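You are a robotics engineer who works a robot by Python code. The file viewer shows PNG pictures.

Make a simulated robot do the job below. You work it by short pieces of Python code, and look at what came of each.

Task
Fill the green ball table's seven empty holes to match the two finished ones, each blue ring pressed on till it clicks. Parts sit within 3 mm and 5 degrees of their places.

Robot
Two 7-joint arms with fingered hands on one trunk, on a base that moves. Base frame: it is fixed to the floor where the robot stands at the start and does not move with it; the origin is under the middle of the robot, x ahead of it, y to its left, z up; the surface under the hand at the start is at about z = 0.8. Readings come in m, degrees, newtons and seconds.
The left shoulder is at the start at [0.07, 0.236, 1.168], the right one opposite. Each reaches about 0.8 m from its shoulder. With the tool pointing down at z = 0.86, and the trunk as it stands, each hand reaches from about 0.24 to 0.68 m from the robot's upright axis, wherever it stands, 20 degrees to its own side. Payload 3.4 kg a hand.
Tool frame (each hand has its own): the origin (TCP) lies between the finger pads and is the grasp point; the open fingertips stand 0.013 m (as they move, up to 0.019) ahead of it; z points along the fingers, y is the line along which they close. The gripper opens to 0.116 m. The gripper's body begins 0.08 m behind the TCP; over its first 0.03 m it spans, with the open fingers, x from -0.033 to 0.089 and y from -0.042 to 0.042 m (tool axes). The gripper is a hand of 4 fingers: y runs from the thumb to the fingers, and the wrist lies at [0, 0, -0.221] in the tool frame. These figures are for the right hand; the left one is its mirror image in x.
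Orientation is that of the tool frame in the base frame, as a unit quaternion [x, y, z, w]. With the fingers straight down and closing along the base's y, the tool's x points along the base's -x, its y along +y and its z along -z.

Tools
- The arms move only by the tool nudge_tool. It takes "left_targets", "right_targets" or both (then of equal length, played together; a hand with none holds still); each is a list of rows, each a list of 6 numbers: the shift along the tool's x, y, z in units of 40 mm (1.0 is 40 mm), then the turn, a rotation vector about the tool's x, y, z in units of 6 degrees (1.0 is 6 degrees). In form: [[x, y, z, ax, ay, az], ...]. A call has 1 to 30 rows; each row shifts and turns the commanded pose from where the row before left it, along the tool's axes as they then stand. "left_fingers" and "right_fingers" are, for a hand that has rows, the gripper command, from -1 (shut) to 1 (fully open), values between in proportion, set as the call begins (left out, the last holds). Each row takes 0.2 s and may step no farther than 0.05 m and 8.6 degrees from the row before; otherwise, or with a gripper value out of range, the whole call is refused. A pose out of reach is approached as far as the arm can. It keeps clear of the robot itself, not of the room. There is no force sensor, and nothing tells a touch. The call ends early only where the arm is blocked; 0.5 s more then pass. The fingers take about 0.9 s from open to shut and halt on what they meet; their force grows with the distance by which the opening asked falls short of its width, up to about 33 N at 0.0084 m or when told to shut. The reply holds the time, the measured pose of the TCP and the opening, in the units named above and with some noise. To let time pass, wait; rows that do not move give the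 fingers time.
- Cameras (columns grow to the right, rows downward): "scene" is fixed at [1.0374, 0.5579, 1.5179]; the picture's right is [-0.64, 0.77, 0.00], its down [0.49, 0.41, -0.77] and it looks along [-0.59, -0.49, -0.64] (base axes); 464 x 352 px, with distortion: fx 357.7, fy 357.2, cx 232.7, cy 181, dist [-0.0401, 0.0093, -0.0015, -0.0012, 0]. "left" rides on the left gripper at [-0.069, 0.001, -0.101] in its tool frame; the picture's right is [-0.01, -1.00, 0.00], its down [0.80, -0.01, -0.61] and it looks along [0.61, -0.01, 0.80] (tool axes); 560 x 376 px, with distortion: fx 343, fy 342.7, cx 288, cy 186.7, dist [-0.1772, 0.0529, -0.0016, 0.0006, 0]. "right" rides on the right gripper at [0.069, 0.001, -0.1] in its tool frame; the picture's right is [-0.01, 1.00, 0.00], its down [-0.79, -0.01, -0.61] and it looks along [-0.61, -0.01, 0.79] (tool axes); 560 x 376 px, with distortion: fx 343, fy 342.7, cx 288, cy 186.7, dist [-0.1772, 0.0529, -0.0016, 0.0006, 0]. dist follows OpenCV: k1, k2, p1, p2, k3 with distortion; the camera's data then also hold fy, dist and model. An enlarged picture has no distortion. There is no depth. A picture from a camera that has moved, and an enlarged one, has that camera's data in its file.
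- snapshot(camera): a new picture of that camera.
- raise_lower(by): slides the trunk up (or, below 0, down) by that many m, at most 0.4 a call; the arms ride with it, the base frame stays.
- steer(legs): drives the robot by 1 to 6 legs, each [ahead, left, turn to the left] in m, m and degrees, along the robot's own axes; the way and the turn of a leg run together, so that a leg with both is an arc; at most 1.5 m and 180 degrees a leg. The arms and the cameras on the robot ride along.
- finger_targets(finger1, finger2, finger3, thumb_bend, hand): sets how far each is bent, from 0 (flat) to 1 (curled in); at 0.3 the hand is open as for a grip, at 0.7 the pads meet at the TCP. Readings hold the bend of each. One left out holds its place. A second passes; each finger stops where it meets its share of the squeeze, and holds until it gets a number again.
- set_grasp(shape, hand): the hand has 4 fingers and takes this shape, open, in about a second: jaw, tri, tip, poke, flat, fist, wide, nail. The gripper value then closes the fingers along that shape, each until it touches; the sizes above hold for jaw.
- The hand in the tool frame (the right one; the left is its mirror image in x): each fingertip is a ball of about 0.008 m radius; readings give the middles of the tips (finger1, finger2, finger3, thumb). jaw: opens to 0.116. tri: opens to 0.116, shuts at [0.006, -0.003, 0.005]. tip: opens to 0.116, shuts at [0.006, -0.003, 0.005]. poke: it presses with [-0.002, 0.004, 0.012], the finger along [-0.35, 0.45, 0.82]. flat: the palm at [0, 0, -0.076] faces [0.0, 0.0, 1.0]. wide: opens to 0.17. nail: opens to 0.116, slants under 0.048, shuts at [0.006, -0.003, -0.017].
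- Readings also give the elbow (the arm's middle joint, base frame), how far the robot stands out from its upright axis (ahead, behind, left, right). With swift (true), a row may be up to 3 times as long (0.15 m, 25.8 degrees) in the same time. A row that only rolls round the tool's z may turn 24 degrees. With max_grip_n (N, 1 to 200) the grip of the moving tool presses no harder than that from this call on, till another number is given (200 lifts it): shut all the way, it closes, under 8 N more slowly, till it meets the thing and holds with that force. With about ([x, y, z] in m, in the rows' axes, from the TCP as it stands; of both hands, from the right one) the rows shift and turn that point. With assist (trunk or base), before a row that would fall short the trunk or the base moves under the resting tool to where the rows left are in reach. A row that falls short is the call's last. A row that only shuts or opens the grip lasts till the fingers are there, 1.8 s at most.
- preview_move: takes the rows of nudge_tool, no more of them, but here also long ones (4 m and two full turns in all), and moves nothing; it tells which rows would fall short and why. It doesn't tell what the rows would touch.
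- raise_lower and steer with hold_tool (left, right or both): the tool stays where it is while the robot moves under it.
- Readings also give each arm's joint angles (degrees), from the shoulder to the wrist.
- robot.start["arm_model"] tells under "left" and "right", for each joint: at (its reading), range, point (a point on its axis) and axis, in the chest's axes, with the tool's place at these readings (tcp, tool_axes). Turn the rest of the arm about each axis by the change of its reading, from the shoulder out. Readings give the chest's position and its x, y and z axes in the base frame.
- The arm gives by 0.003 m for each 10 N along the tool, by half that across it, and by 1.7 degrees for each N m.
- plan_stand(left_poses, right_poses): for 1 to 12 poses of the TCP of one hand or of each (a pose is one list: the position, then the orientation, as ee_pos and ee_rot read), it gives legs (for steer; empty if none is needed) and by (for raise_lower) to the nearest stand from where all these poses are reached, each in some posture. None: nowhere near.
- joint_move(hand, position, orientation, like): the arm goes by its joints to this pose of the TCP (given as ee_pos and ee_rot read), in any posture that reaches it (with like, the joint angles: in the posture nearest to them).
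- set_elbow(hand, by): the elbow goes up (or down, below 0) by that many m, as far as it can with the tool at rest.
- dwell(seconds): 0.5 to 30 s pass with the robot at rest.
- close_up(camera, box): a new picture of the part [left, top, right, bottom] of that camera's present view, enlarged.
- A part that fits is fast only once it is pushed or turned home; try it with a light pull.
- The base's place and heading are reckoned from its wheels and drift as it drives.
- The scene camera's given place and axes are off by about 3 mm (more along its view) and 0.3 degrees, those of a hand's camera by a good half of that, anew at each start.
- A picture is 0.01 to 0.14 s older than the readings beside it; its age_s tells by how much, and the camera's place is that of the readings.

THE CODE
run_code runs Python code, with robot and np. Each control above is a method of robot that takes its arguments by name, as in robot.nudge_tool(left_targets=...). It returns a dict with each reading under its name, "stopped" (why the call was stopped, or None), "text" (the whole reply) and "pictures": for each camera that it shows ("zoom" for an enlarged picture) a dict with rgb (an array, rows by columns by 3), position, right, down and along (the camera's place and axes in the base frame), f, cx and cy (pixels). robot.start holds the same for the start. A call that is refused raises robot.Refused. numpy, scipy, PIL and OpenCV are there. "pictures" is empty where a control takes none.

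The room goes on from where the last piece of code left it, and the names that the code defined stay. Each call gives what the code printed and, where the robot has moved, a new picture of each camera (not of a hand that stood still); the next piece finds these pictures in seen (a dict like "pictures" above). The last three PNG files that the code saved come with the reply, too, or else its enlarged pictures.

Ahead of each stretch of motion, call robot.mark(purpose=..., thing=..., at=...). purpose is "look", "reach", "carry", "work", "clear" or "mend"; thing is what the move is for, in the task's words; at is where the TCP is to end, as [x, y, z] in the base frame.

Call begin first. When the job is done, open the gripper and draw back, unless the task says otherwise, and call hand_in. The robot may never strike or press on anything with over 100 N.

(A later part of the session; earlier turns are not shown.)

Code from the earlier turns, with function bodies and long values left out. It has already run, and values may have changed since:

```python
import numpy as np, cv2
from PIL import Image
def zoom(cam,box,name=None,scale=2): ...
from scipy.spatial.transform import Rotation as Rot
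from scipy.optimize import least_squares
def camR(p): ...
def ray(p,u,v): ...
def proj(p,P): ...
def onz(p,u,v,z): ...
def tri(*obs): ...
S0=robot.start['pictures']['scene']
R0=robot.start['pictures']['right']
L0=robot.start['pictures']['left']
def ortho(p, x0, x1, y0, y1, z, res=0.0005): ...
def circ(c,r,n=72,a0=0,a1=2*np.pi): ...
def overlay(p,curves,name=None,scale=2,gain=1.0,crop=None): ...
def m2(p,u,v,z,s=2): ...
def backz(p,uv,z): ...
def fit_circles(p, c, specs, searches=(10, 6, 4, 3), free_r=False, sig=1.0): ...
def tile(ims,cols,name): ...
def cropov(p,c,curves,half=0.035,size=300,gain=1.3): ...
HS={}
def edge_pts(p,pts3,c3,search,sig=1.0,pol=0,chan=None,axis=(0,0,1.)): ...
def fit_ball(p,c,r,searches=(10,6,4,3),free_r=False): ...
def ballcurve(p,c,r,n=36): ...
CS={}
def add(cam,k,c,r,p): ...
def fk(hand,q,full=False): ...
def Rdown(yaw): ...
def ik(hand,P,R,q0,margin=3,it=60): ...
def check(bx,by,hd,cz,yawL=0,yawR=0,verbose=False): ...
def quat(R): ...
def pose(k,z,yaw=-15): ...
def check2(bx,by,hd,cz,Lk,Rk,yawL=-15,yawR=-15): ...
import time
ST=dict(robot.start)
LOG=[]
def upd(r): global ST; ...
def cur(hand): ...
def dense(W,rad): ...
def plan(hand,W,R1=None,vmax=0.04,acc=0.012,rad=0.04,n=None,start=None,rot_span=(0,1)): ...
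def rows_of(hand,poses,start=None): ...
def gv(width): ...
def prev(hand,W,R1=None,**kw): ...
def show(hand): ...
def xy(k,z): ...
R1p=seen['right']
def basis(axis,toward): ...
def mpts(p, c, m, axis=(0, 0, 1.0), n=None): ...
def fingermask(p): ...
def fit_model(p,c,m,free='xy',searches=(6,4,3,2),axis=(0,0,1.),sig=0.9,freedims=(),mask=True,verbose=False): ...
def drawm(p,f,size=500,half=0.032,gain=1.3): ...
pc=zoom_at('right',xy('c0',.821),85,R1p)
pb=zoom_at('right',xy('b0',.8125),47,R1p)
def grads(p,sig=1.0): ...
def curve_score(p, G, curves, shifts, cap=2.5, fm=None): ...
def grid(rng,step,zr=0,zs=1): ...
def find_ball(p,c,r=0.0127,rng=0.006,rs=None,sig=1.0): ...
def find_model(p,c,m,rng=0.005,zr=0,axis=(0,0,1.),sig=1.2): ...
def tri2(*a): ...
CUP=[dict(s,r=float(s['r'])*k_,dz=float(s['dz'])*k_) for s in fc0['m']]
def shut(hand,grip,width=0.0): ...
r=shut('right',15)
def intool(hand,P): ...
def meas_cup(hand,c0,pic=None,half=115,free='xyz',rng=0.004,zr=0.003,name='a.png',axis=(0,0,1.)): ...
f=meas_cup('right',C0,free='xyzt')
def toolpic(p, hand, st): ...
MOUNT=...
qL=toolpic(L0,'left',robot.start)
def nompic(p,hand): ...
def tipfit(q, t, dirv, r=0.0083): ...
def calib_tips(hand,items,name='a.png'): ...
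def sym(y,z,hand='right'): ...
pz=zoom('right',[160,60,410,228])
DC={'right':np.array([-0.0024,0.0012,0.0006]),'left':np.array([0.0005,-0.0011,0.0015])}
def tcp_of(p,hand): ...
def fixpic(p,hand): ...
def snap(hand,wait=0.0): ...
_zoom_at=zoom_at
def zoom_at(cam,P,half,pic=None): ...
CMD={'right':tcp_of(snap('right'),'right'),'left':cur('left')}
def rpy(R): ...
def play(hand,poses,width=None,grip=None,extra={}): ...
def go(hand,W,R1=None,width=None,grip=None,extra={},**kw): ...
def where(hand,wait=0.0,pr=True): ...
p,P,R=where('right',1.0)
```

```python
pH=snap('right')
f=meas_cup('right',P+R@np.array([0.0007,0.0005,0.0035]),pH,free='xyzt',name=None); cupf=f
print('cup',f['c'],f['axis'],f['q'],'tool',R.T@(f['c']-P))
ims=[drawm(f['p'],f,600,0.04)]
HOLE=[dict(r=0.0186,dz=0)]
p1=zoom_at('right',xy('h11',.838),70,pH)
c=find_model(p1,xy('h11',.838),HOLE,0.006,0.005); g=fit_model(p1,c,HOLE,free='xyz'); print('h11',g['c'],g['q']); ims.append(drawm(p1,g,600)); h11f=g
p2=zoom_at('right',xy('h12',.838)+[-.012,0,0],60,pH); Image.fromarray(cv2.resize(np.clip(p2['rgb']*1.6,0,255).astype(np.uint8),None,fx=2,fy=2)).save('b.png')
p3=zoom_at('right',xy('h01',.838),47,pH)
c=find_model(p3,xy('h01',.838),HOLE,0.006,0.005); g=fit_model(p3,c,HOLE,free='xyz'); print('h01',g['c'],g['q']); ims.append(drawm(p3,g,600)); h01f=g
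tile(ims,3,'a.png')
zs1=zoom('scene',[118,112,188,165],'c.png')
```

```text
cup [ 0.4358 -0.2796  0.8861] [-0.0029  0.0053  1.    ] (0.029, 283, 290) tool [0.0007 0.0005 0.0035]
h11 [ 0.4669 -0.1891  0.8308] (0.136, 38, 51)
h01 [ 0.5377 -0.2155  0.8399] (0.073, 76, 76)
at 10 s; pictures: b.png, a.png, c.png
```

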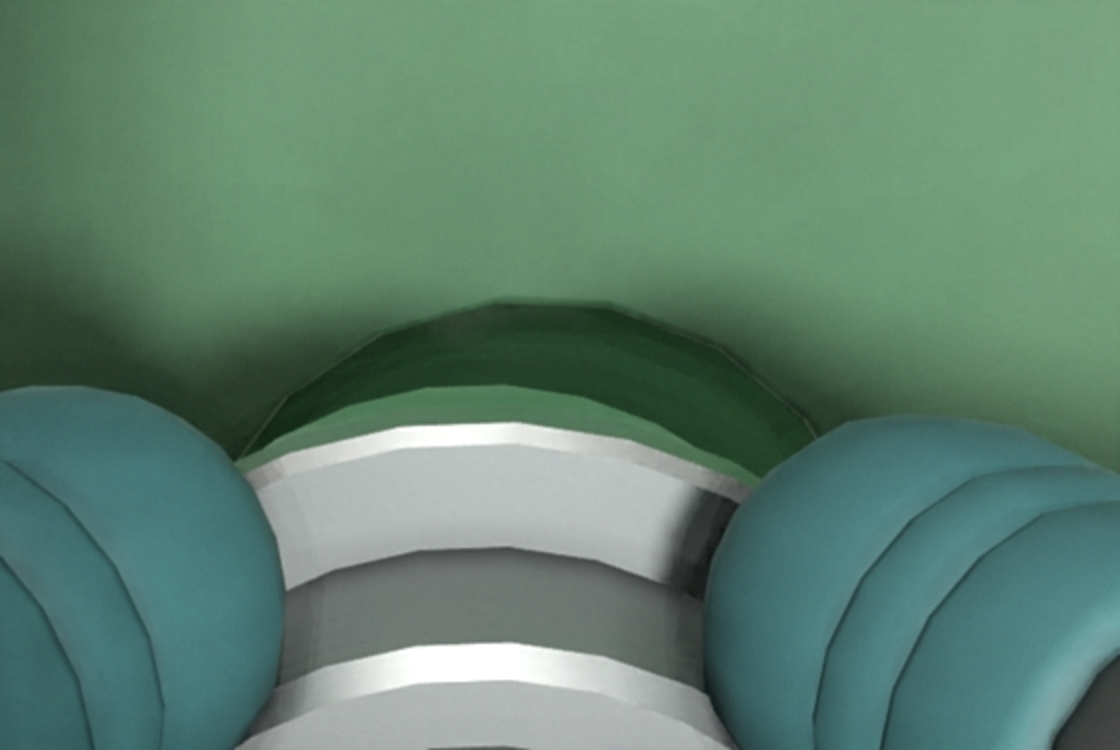

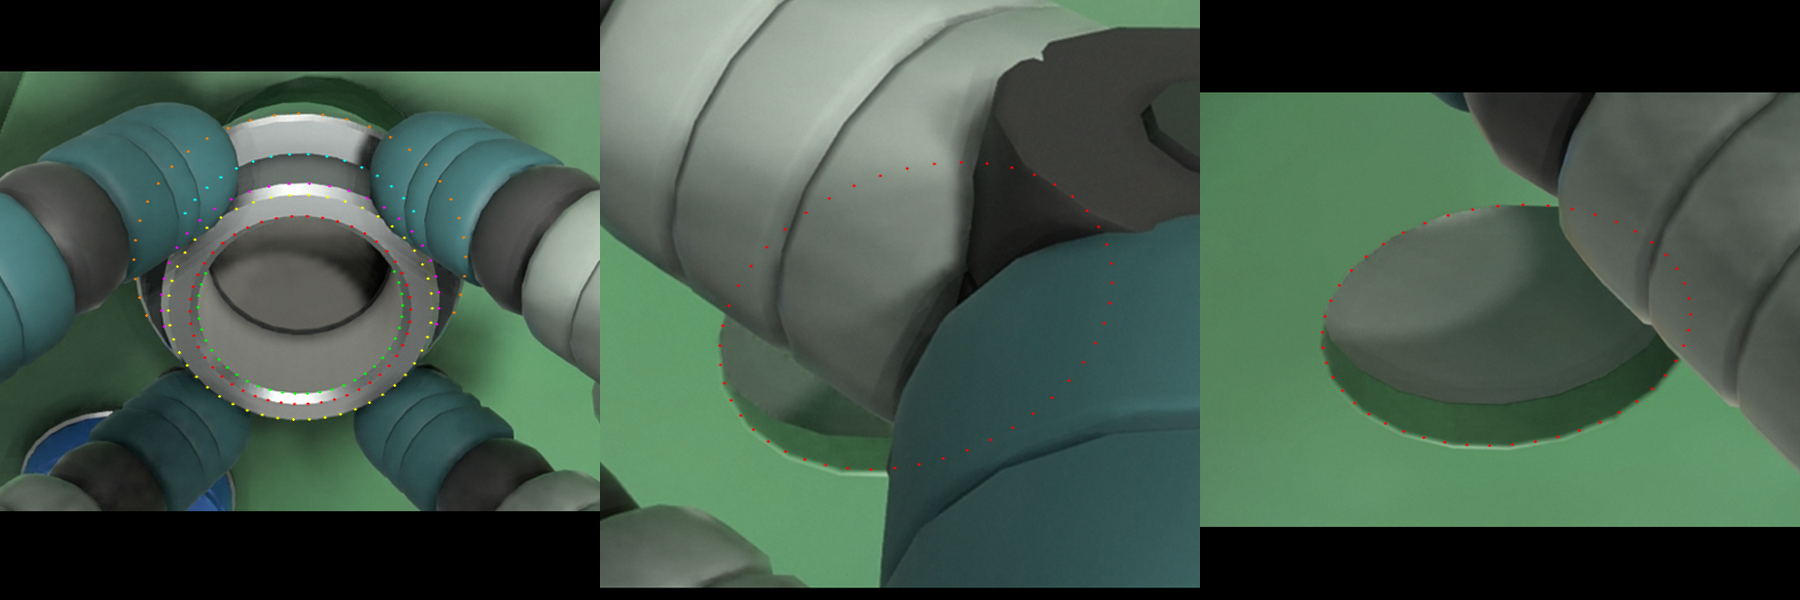

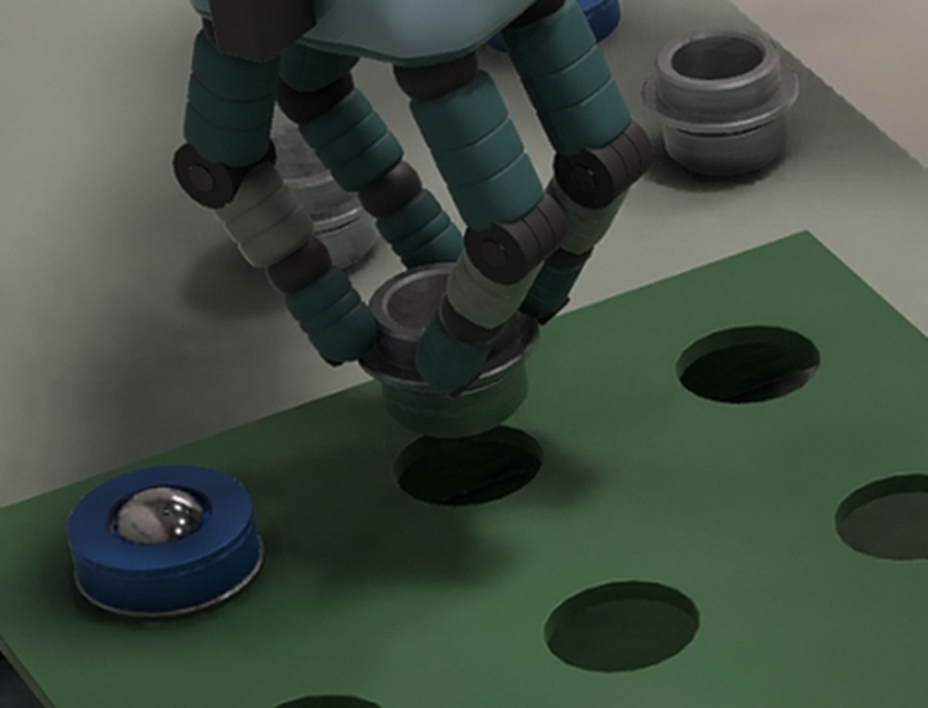

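```python
PITCH=(0.080,0.085)
def holepos(pl,k):
    i,j={'fA':(0,2),'fB':(0,0)}.get(k) or (int(k[1]),int(k[2]))
    a=np.radians(pl[3]); du,dv=(1-i)*PITCH[0],(1-j)*PITCH[1]
    return np.array([pl[0]+du*np.cos(a)-dv*np.sin(a),pl[1]+du*np.sin(a)+dv*np.cos(a),pl[2]])
def rays(p,uv): return np.stack([(uv[:,0]-p['cx'])/p['f'],(uv[:,1]-p['cy'])/p['f'],np.ones(len(uv))],1)@camR(p)
def greenmask(p):
    im=cv2.GaussianBlur(p['rgb'],(0,0),1.2).astype(float); r,g,b=im[...,0],im[...,1],im[...,2]
    return (g>1.22*r)&(g>1.18*b)
def hole_edges(p,c,r,se,ang=(-180,180)):
    pts,cc=mpts(p,c,[dict(r=r,dz=0,ang=ang,n=120)])[0]
    uv,w=edge_pts(p,pts,cc,se,0.9,0)
    if not len(uv): return np.zeros((0,3))
    P=backz(p,uv,c[2]); out=proj(p,c+(P-c)*1.07); gm=greenmask(p); H,W=gm.shape
    k=gm[np.clip(out[:,1].round().astype(int),0,H-1),np.clip(out[:,0].round().astype(int),0,W-1)]
    return rays(p,uv[k])
def fit_plate(items,pl,r=0.0186,free_r=False,searches=(8,5,3,3),prior_yaw=None,free_z=True):
    pl=np.array(pl,float)
    for se in searches:
        E=[(k,np.array(p['position']),hole_edges(p,holepos(pl,k),r,se,ang)) for k,p,ang in items]
        def res(x,split=False):
            q=pl+x[:4]*[1e-3,1e-3,1e-3*free_z,0.3]; rr=r+x[4]*1e-3*free_r; out=[]
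            for k,o,d in E:
                c=holepos(q,k); P=o+d*((c[2]-o[2])/d[:,2])[:,None]; out.append((np.linalg.norm(P-c,axis=1)-rr)*1000)
            if split: return out
            return np.concatenate(out+[x*1e-3]+([[(q[3]-prior_yaw)*3]] if prior_yaw is not None else []))
        o=least_squares(res,np.zeros(5),loss='cauchy',f_scale=0.15); sp=res(o.x,True)
        pl=pl+o.x[:4]*[1e-3,1e-3,1e-3*free_z,0.3]; r=r+o.x[4]*1e-3*free_r
    return pl,r,{k:(len(s),int((abs(s)<.3).sum()),round(float(np.median(s)),2) if len(s) else None) for (k,_,_),s in zip(items,sp)}
plS,rS,q=fit_plate([(k,HS[k][2],(-180,180)) for k in HS],[0.4604,-0.2011,0.836,-15.2],free_r=True); print('scene',plS,rS,q)
p4=zoom_at('right',xy('h21',.838),70,pH)
pl0=np.array([0.4595,-0.1955,0.8395,-15.2])
c=find_model(p4,holepos(pl0,'h21'),HOLE,0.005,0.003); g=fit_model(p4,c,HOLE,free='xyz'); print('h21',g['c'],g['q'],holepos(pl0,'h21'))
items=[('h12',p2,(-50,50)),('h21',p4,(-180,180)),('h01',p3,(-180,180)),('h11',p1,(-180,180))]
pl,rH,q=fit_plate(items,pl0,free_r=True,searches=(20,12,8,5,3,3)); print('hand',pl,rH,q)
print('h12',holepos(pl,'h12'),'cup',cupf['c'])
tile([cropov(p,holepos(pl,k),[circ(holepos(pl,k),rH,60)],0.028,450,1.5) for k,p,a in items],4,'a.png')
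# cup underside from free cups in the scene
ims=[]
for k in ('c3','c4','c5','c2'):
    p=CS[k][2]; c=find_model(p,onz(p,*proj(p,CS[k][0])[0],0.830),CUP,0.003); f=fit_model(p,c,CUP,searches=(2,2),mask=False)
    f=fit_model(p,f['c'],CUP+[dict(r=.018,dz=-.029,ang=(-70,70))],searches=(3,2,2),freedims=[(6,'dz')],mask=False); print(k,f['c'],f['m'][6],f['q']); ims.append(cropov(p,f['c']-[0,0,.014],[a for a,b in mpts(p,f['c'],[dict(s,n=30) for s in f['m'][5:]])],.03,450,1.8))
tile(ims,4,'b.png')
```

```text
scene [  0.4623  -0.1986   0.8383 -15.1892] 0.018580797109932313 {'h01': (120, 119, -0.01), 'h10': (120, 120, 0.03), 'h11': (120, 120, 0.02), 'h12': (120, 118, -0.07), 'h20': (119, 115, 0.04), 'h21': (120, 111, -0.01), 'h22': (118, 102, -0.04)}
h21 [ 0.3834 -0.1737  0.8406] (0.071, 71, 72) [ 0.3823 -0.1745  0.8395]
hand [  0.4607  -0.1943   0.8398 -15.3308] 0.01865139997349934 {'h12': (33, 33, -0.04), 'h21': (91, 90, 0.04), 'h01': (88, 88, -0.03), 'h11': (33, 32, -0.03)}
h12 [ 0.4382 -0.2762  0.8398] cup [ 0.4358 -0.2796  0.8861]
c3 [0.5685 0.0277 0.83  ] {'r': 0.018, 'dz': np.float64(-0.02788848578427902), 'ang': (-70, 70)} (0.087, 290, 391)
c4 [0.7567 0.0592 0.83  ] {'r': 0.018, 'dz': np.float64(-0.027733249668863688), 'ang': (-70, 70)} (0.082, 301, 415)
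c5 [0.732  0.2256 0.83  ] {'r': 0.018, 'dz': np.float64(-0.027616340213394635), 'ang': (-70, 70)} (0.071, 320, 382)
c2 [ 0.2475 -0.3967  0.83  ] {'r': 0.018, 'dz': np.float64(-0.03208650959137513), 'ang': (-70, 70)} (0.236, 195, 377)
at 10 s; pictures: a.png, b.png
```

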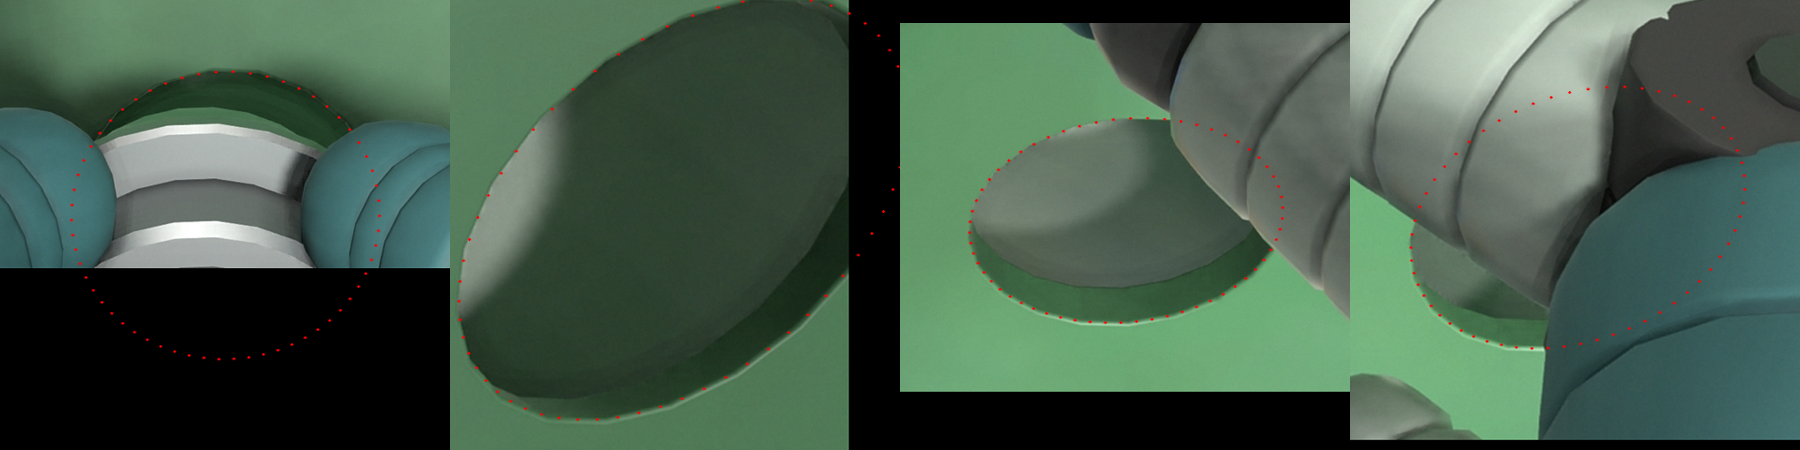

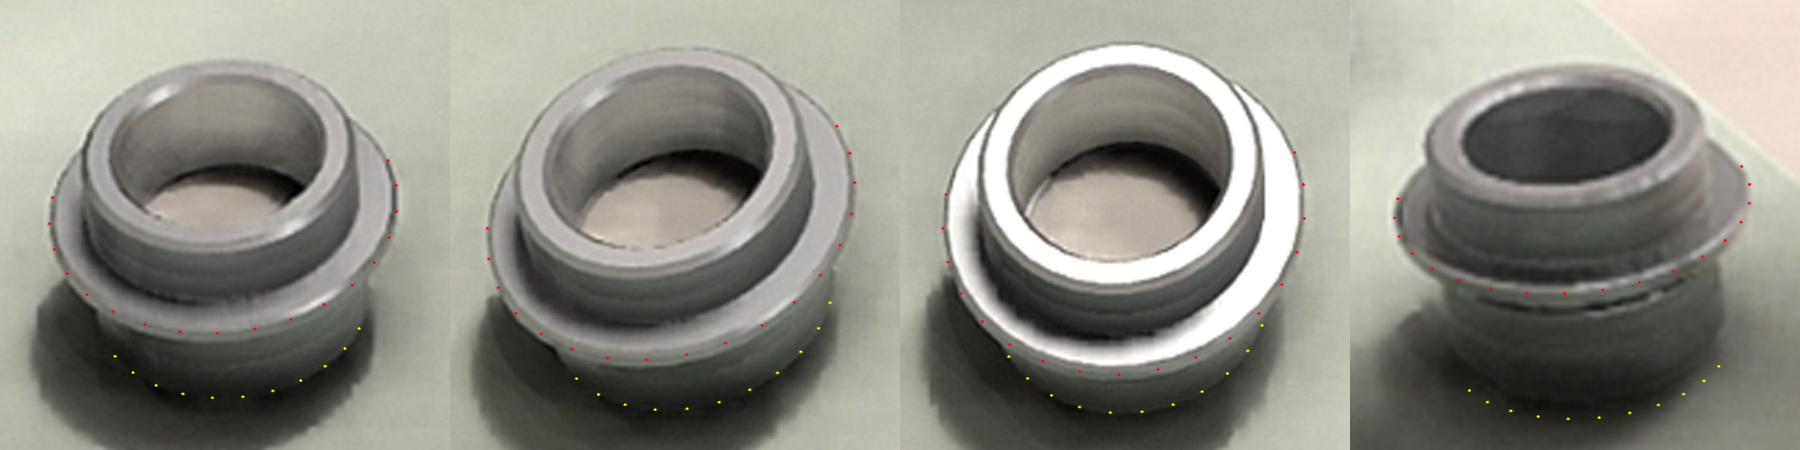

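```python
rel=cupf['c']-holepos(pl,'h12'); print('rel hand',rel*1000)
cS=holepos(plS,'h12')+rel
pS=zoom_at('scene',cS-[0,0,.025],38,S0)
CUPS=[dict(r=.0180,dz=-.0277,ang=(-85,85)),dict(r=.0228,dz=-.0108,ang=(-100,-45)),dict(r=.0228,dz=-.0108,ang=(45,100))]
f=fit_model(pS,cS,CUPS,searches=(3,2,2),mask=False,axis=cupf['axis']); print((f['c']-cS)*1000,f['q'])
d=(cS-pS['position'])[:2]; d/=np.linalg.norm(d); print('along,across',(f['c']-cS)[:2]@d*1000,(f['c']-cS)[:2]@[-d[1],d[0]]*1000)
Image.fromarray(cropov(pS,cS-[0,0,.025],[a for a,b in mpts(pS,cS,[dict(s,n=40) for s in CUP[:2]+CUPS],cupf['axis'])]+[circ(holepos(plS,'h12'),.0186,40)],.04,1000,2.5)).save('a.png')
```

```text
rel hand [-2.4231 -3.3391 46.3342]
[-0.0802 -0.472   0.    ] (0.421, 24, 64)
along,across 0.430973633425031 0.20851931744352162
at 10 s; pictures: a.png
```

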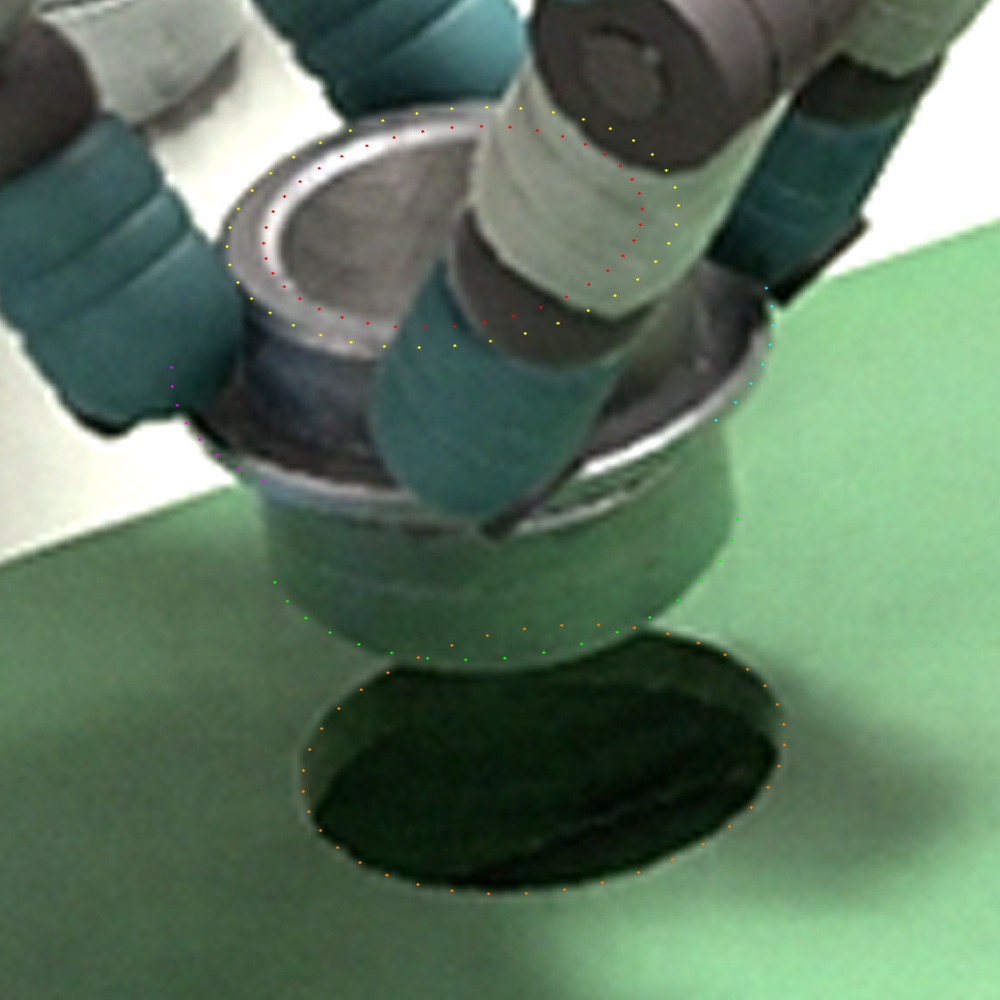

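```python
PL=pl.copy(); RH=0.01863
def visible_holes(hand,pic,plx,empty,target):
    items=[]
    for k in empty:
        c=holepos(plx,k); u,v=proj(pic,c)[0]; cc=(c-pic['position'])@camR(pic).T
        if cc[2]<0.05 or abs(cc[0]/cc[2])>0.95 or not(5<u<555 and -10<v<330): continue
        half=int(np.clip(0.034/cc[2]*343*1.15,47,95))
        items.append((k,zoom_at(hand,c,half,pic),(-55,55) if k==target else (-180,180)))
    return items
EMPTY=['h01','h10','h11','h12','h20','h21','h22']
INH={'right':R.T@(cupf['c']-P)}
def look_cup(hand,k,searches=(20,12,8,5,3,3),free='xyzt'):
    global PL
    pic,P,R=where(hand)
    f=meas_cup(hand,P+R@INH[hand],pic,free=free,name=None,rng=0.003,zr=0.002); INH[hand]=R.T@(f['c']-P)
    items=visible_holes(hand,pic,PL,EMPTY,k)
    pl,_,q=fit_plate(items,PL,RH,searches=searches)
    rel=f['c']-holepos(pl,k)
    print('cup tool',(INH[hand]*1000).round(1),'tilt',np.degrees(f['axis'][:2]).round(2),f['q']);print('plate',pl,q);print('rel mm',(rel*1000).round(2))
    tile([drawm(f['p'],f,400,0.04)]+[cropov(p,holepos(pl,kk),[circ(holepos(pl,kk),RH,40)],0.03,400,1.5) for kk,p,a in items],4,'a.png')
    return f,pl,rel
P0=CMD['right'][0]; T=P0-np.r_[rel[:2],rel[2]-0.0325]
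go('right',[np.r_[T[:2],T[2]+0.005],T],acc=0.005,rad=0.004)
f,pl,rel=look_cup('right','h12')
zs1=zoom('scene',[118,115,188,168],'c.png')
```

```text
right t 10.8 cam-tcp [ 0.4389 -0.2766  0.8751] [ 0.09  0.17 14.93] err mm [-0.1 -1.5  0.9] read err [-0.9 -0.9  0.7] w 0.0161 q7 121.2
cup tool [0.8 0.5 3.5] tilt [-0.2   0.38] (0.031, 283, 292)
plate [  0.46    -0.1957   0.8387 -15.2301] {'h01': (107, 107, 0.0), 'h10': (53, 53, -0.08), 'h11': (36, 36, -0.05), 'h12': (30, 24, 0.2), 'h21': (72, 70, 0.02)}
rel mm [ 0.37  1.44 32.87]
at 11 s; pictures: scene, right, a.png, c.png
```

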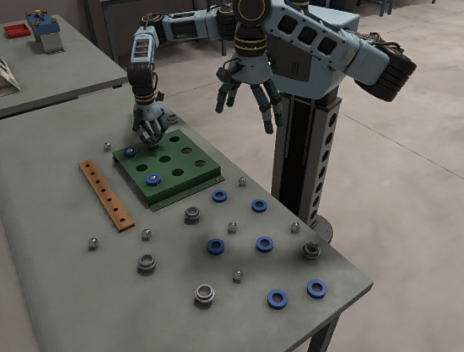

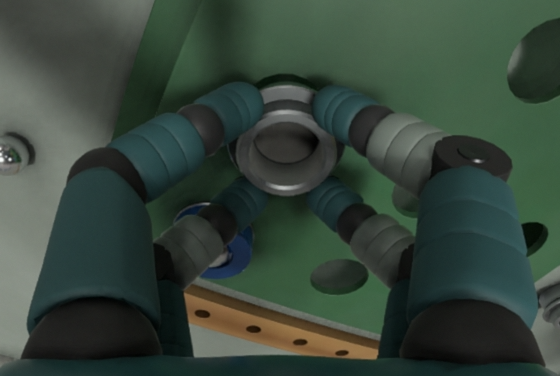

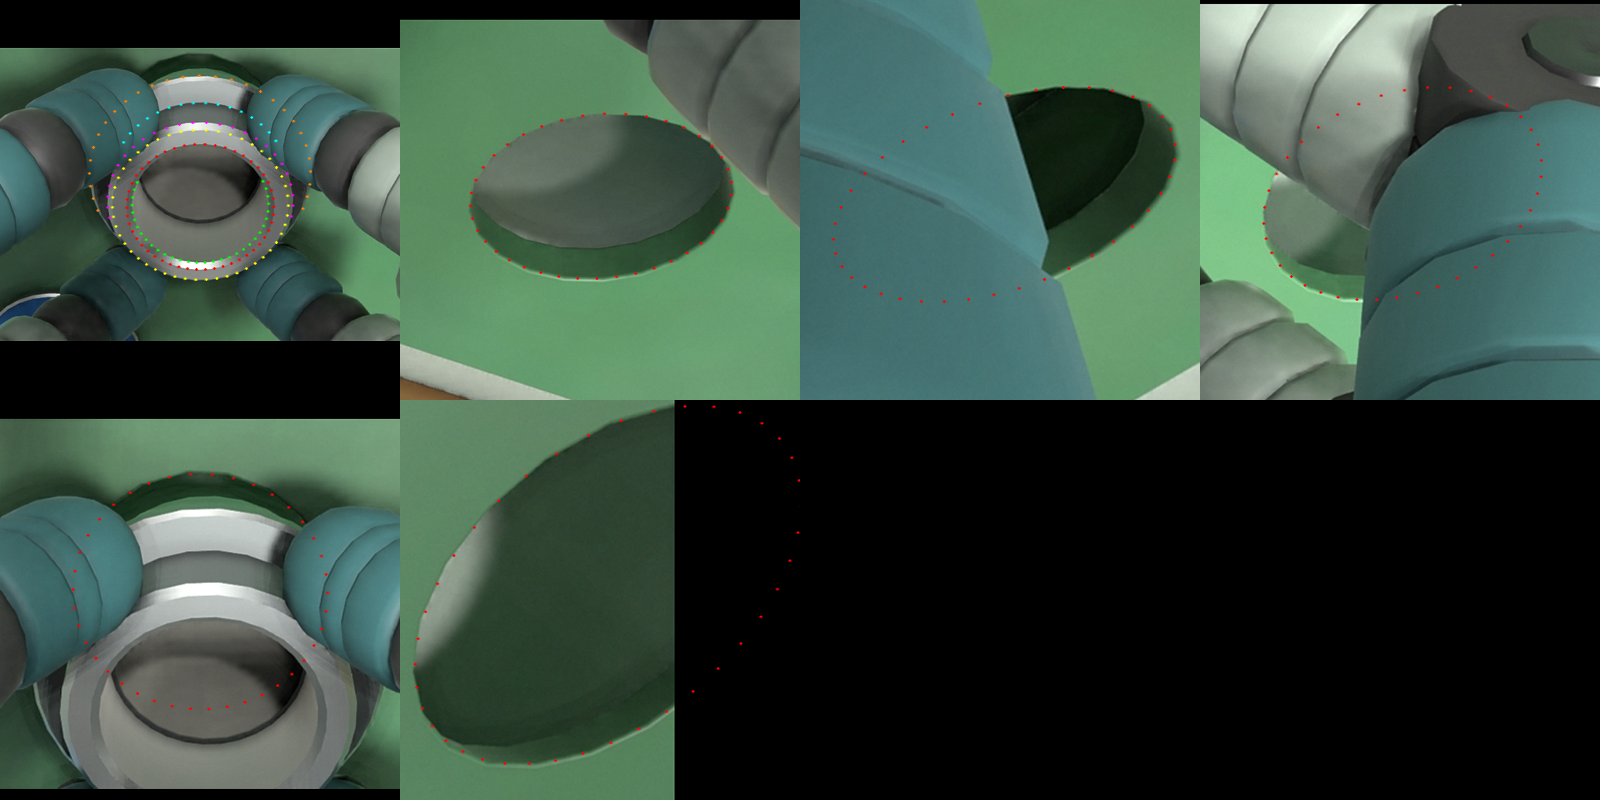

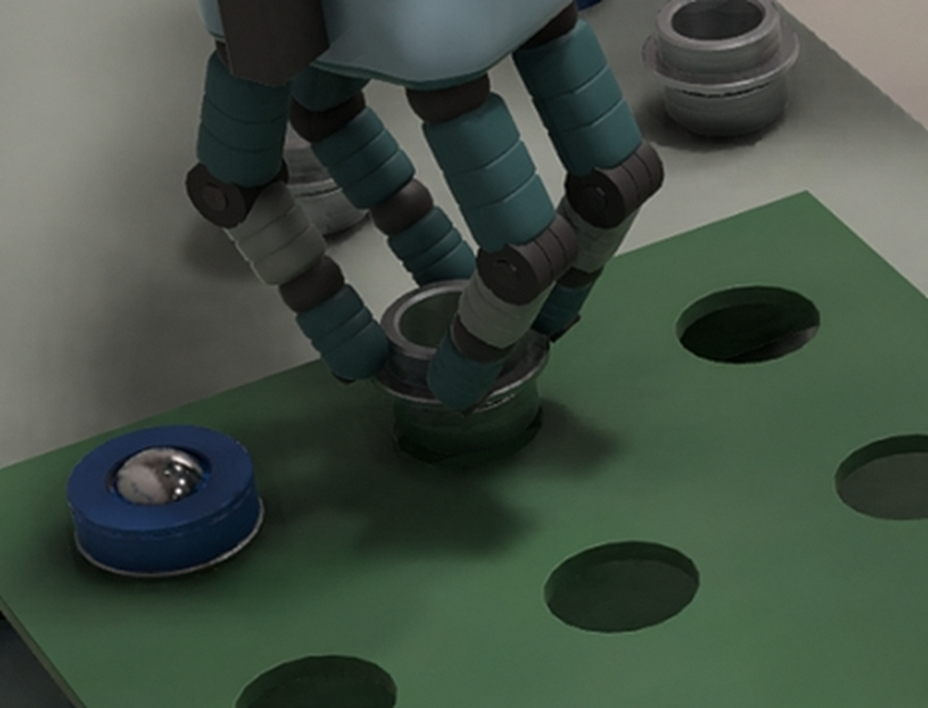

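```python
f,pl,rel=look_cup('right','h12')
def scene_check(k,rel,axis,name='b.png'):
    cS=holepos(plS,k)+rel; pS=zoom_at('scene',cS-[0,0,.02],38,S0)
    Image.fromarray(cropov(pS,cS-[0,0,.02],[a for a,b in mpts(pS,cS,[dict(s,n=40) for s in CUP[:2]+CUPS],axis)]+[circ(holepos(plS,k),.0186,40)],.035,800,2.5)).save(name)
CUPS[0]['dz']=-.0287
scene_check('h12',rel,f['axis'])
```

```text
right t 10.8 cam-tcp [ 0.4389 -0.2766  0.8751] [ 0.09  0.17 14.93] err mm [-0.1 -1.5  0.9] read err [-0.9 -0.9  0.7] w 0.0161 q7 121.2
cup tool [0.7 0.5 3.6] tilt [-0.21  0.36] (0.03, 280, 288)
plate [  0.46    -0.1957   0.8387 -15.2299] {'h01': (107, 107, -0.01), 'h10': (53, 53, -0.07), 'h11': (35, 35, -0.05), 'h12': (30, 26, 0.21), 'h21': (72, 71, 0.02)}
rel mm [ 0.37  1.43 32.86]
at 11 s; pictures: a.png, b.png
```

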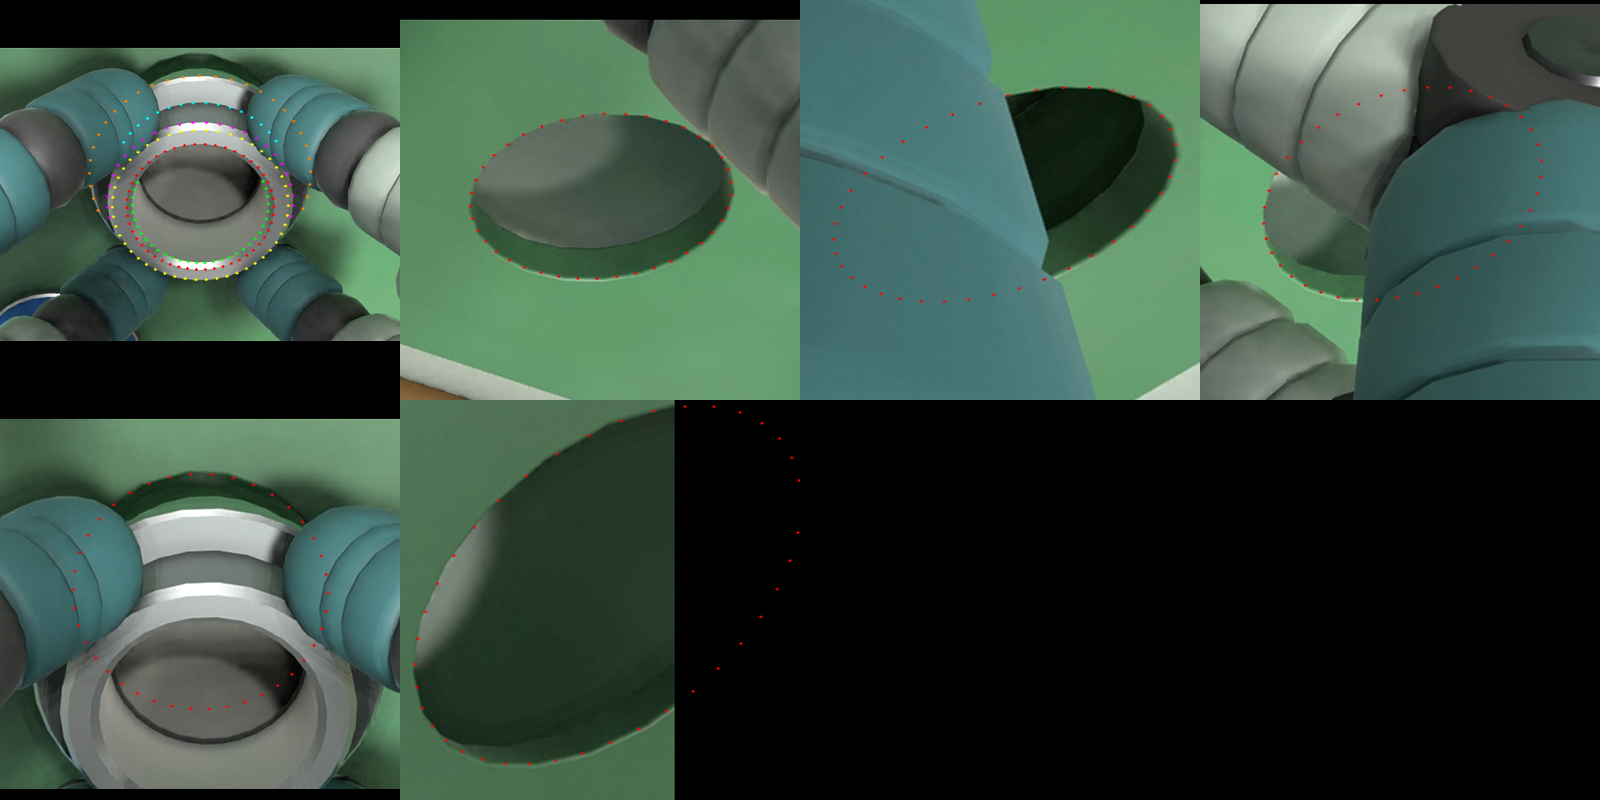

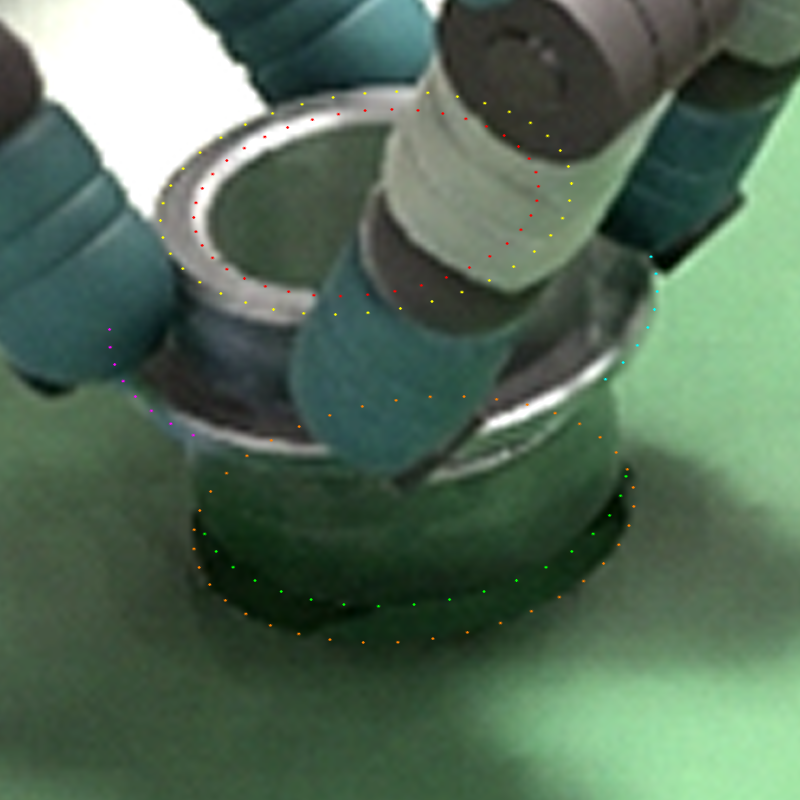

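```python
PL=pl.copy()
T=CMD['right'][0]-np.r_[rel[0]+0.0001,rel[1]-0.0002,0.0022]
go('right',[T],acc=0.005)
f,pl,rel=look_cup('right','h12'); show('right')
```

```text
right t 11.4 cam-tcp [ 0.4384 -0.2779  0.8728] [ 0.22  0.23 14.89] err mm [-0.2 -1.6  0.9] read err [-1.  -0.9  1.1] w 0.0161 q7 120.9
cup tool [0.8 0.5 3.5] tilt [-0.11  0.26] (0.031, 282, 291)
plate [  0.4597  -0.1957   0.8388 -15.3158] {'h01': (111, 111, -0.05), 'h10': (56, 53, 0.02), 'h11': (34, 34, 0.03), 'h12': (29, 28, 0.09), 'h21': (68, 66, 0.07)}
rel mm [ 0.28  0.04 30.52]
right t 11.4 P [ 0.4375 -0.2773  0.8731] rpy [ 0.14  0.21 14.93] w 0.0161 q [73.9, 65.6, -84.0, 111.3, -99.3, 84.2, 120.9] chest [0.0026, 0.0002, 1.1673]
   tips [[0.019, 0.017, 0.0052], [-0.0191, 0.0159, 0.0051], [-0.0189, -0.0152, 0.004], [0.0207, -0.015, 0.0042]] bend [0.64, 0.65, 0.65, 0.65]
at 11 s; pictures: scene, a.png
```

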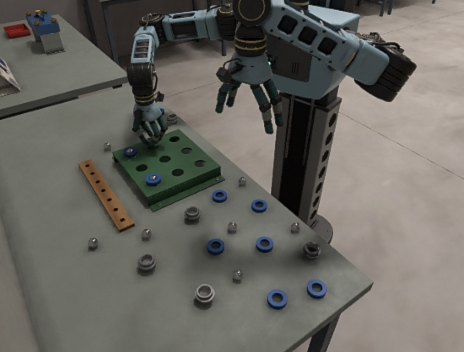

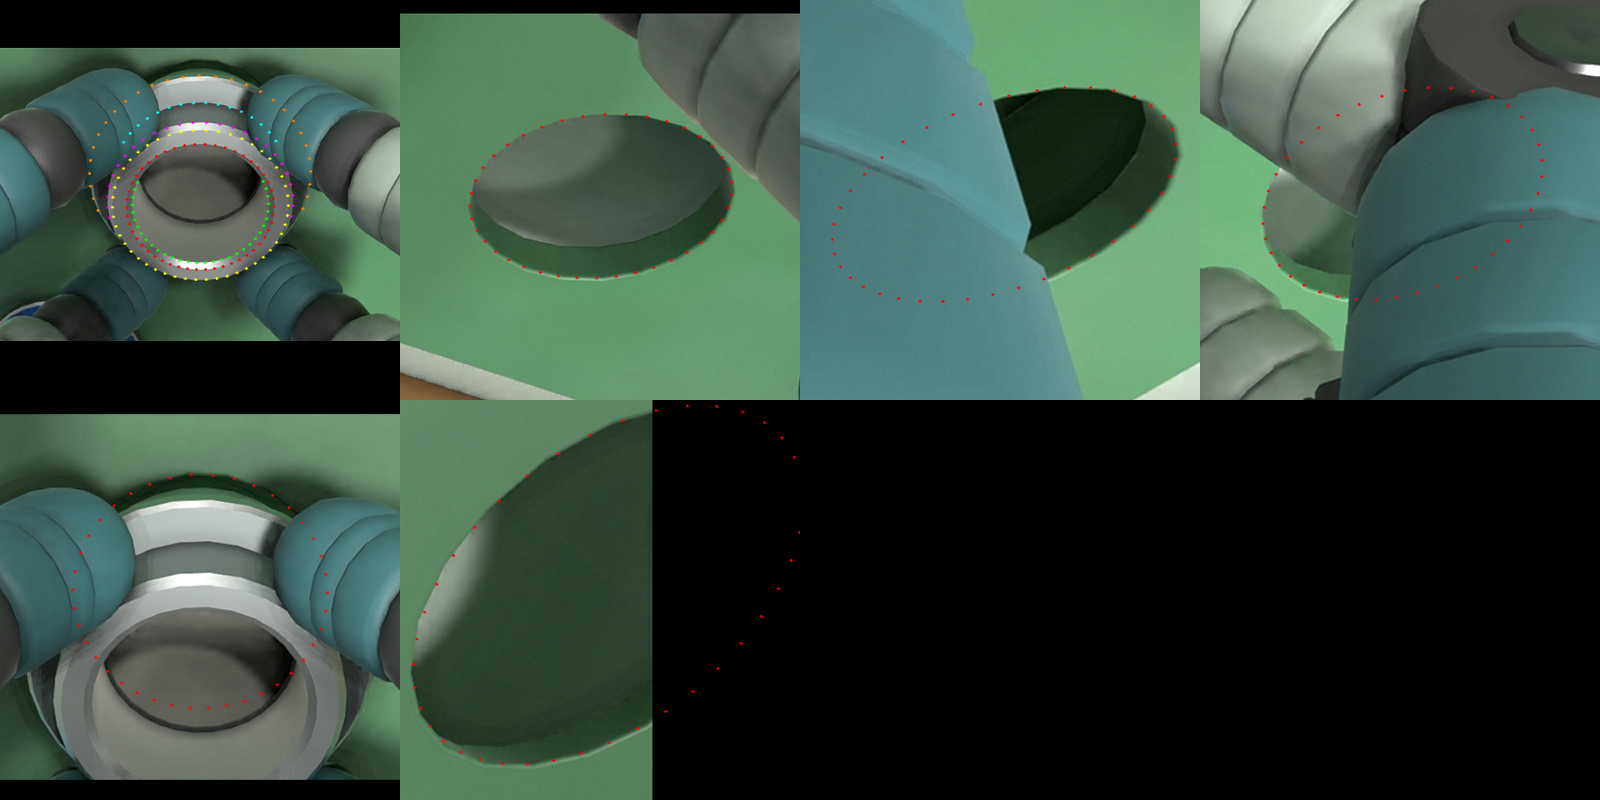

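```python
def sink(hand,d,dxy=(0,0),v=0.004,**kw):
    return go(hand,[CMD[hand][0]+np.r_[dxy[0],dxy[1],-d]],vmax=v,acc=v/1.5,**kw)
z0=rel[2]
sink('right',0.006,(-0.0002,0),v=0.003)
f,pl,rel=look_cup('right','h12')
if z0-rel[2]>0.005 and np.linalg.norm(f['axis'][:2])<0.03:
    sink('right',rel[2]-0.0118,v=0.005)
    EMPTY.remove('h12')
    f,pl,rel=look_cup('right','h12')
zs1=zoom('scene',[118,115,188,168],'c.png')
```

```text
right t 12.8 cam-tcp [ 0.4387 -0.2782  0.8671] [ 0.06  0.18 14.85] err mm [ 0.4 -1.8  1.1] read err [-1.3 -1.3  2. ] w 0.0161 q7 120.9
cup tool [0.8 0.6 3.5] tilt [-0.18  0.38] (0.03, 276, 284)
plate [  0.4612  -0.1955   0.8389 -15.2658] {'h01': (120, 120, 0.0), 'h10': (59, 58, -0.08), 'h11': (35, 35, -0.07), 'h12': (21, 17, 0.04)}
rel mm [-1.02 -0.27 24.61]
right t 13.9 cam-tcp [ 0.438  -0.2774  0.856 ] [ 0.12  0.07 14.93] err mm [-0.4 -1.1  2.9] read err [-1.1 -1.5  2.6] w 0.0161 q7 120.7
cup tool [0.8 0.4 3.5] tilt [-0.23  0.04] (0.028, 284, 290)
plate [  0.46    -0.1946   0.8396 -15.1649] {'h01': (120, 119, 0.0), 'h10': (46, 46, -0.04), 'h11': (20, 19, 0.02)}
rel mm [-0.68 -0.54 12.95]
at 14 s; pictures: scene, right, a.png, c.png
```

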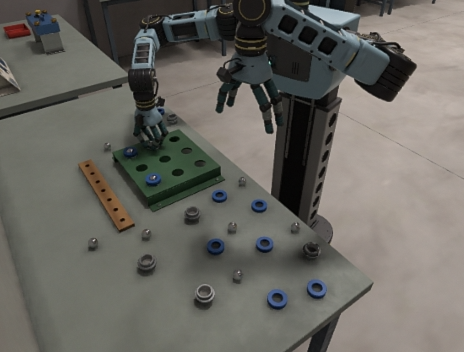

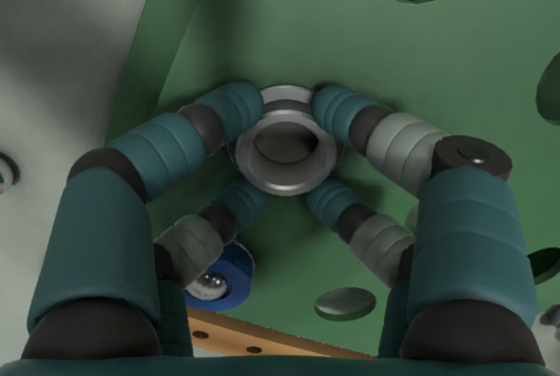

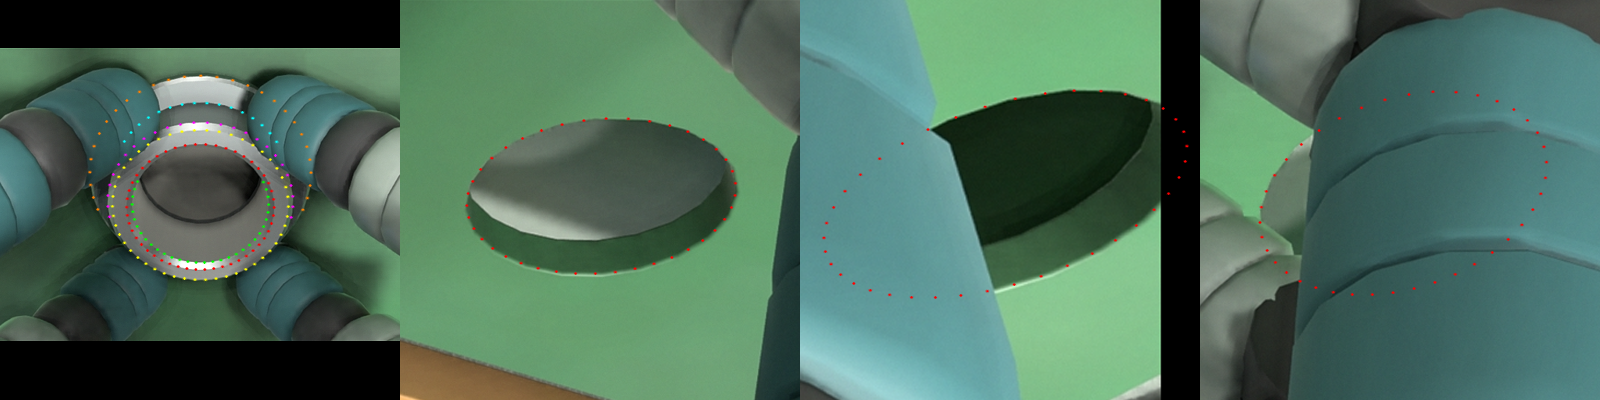

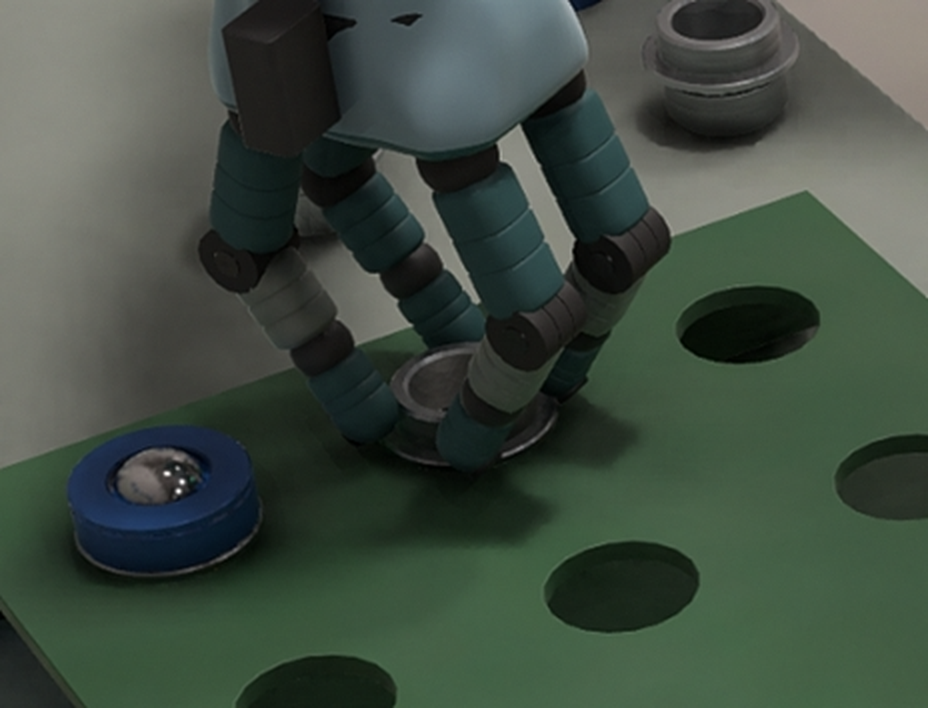

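```python
PL=np.array([0.4602,-0.1952,0.8392,-15.25])
def release_to(hand,W,width,R1=None,hold=1,**kw):
    poses=[CMD[hand]]*hold+plan(hand,W,R1,start=CMD[hand],**kw)
    return play(hand,poses,width)
def see_cup(hand,k):
    pic,P,R=where(hand)
    f=meas_cup(hand,xy(k,.830),pic,half=95,rng=0.006,zr=0.003); print(k,f['c'],f['q'],'vs guess',((f['c']-xy(k,.83))*1000).round(1))
    f['P']=P; return f
robot.mark(purpose='reach',thing='grey cup',at=xy('c1',.834).tolist())
P=CMD['right'][0]
release_to('right',[np.r_[P[:2],.893],xy('c1',.893),xy('c1',.868)],0.04,rad=0.03,vmax=0.035,acc=0.01)
fc=see_cup('right','c1')
zs1=zoom('scene',[118,115,188,168],'c.png')
```

```text
right t 17.4 cam-tcp [ 0.3569 -0.4448  0.8696] [ 0.19  0.18 15.02] err mm [-0.8 -0.8  1.6] read err [-2.  -0.4  1.1] w 0.0397 q7 93.9
c1 [ 0.357  -0.444   0.8306] (0.028, 347, 384) vs guess [-0.8  0.1  0.6]
at 17 s; pictures: scene, right, a.png, c.png
```

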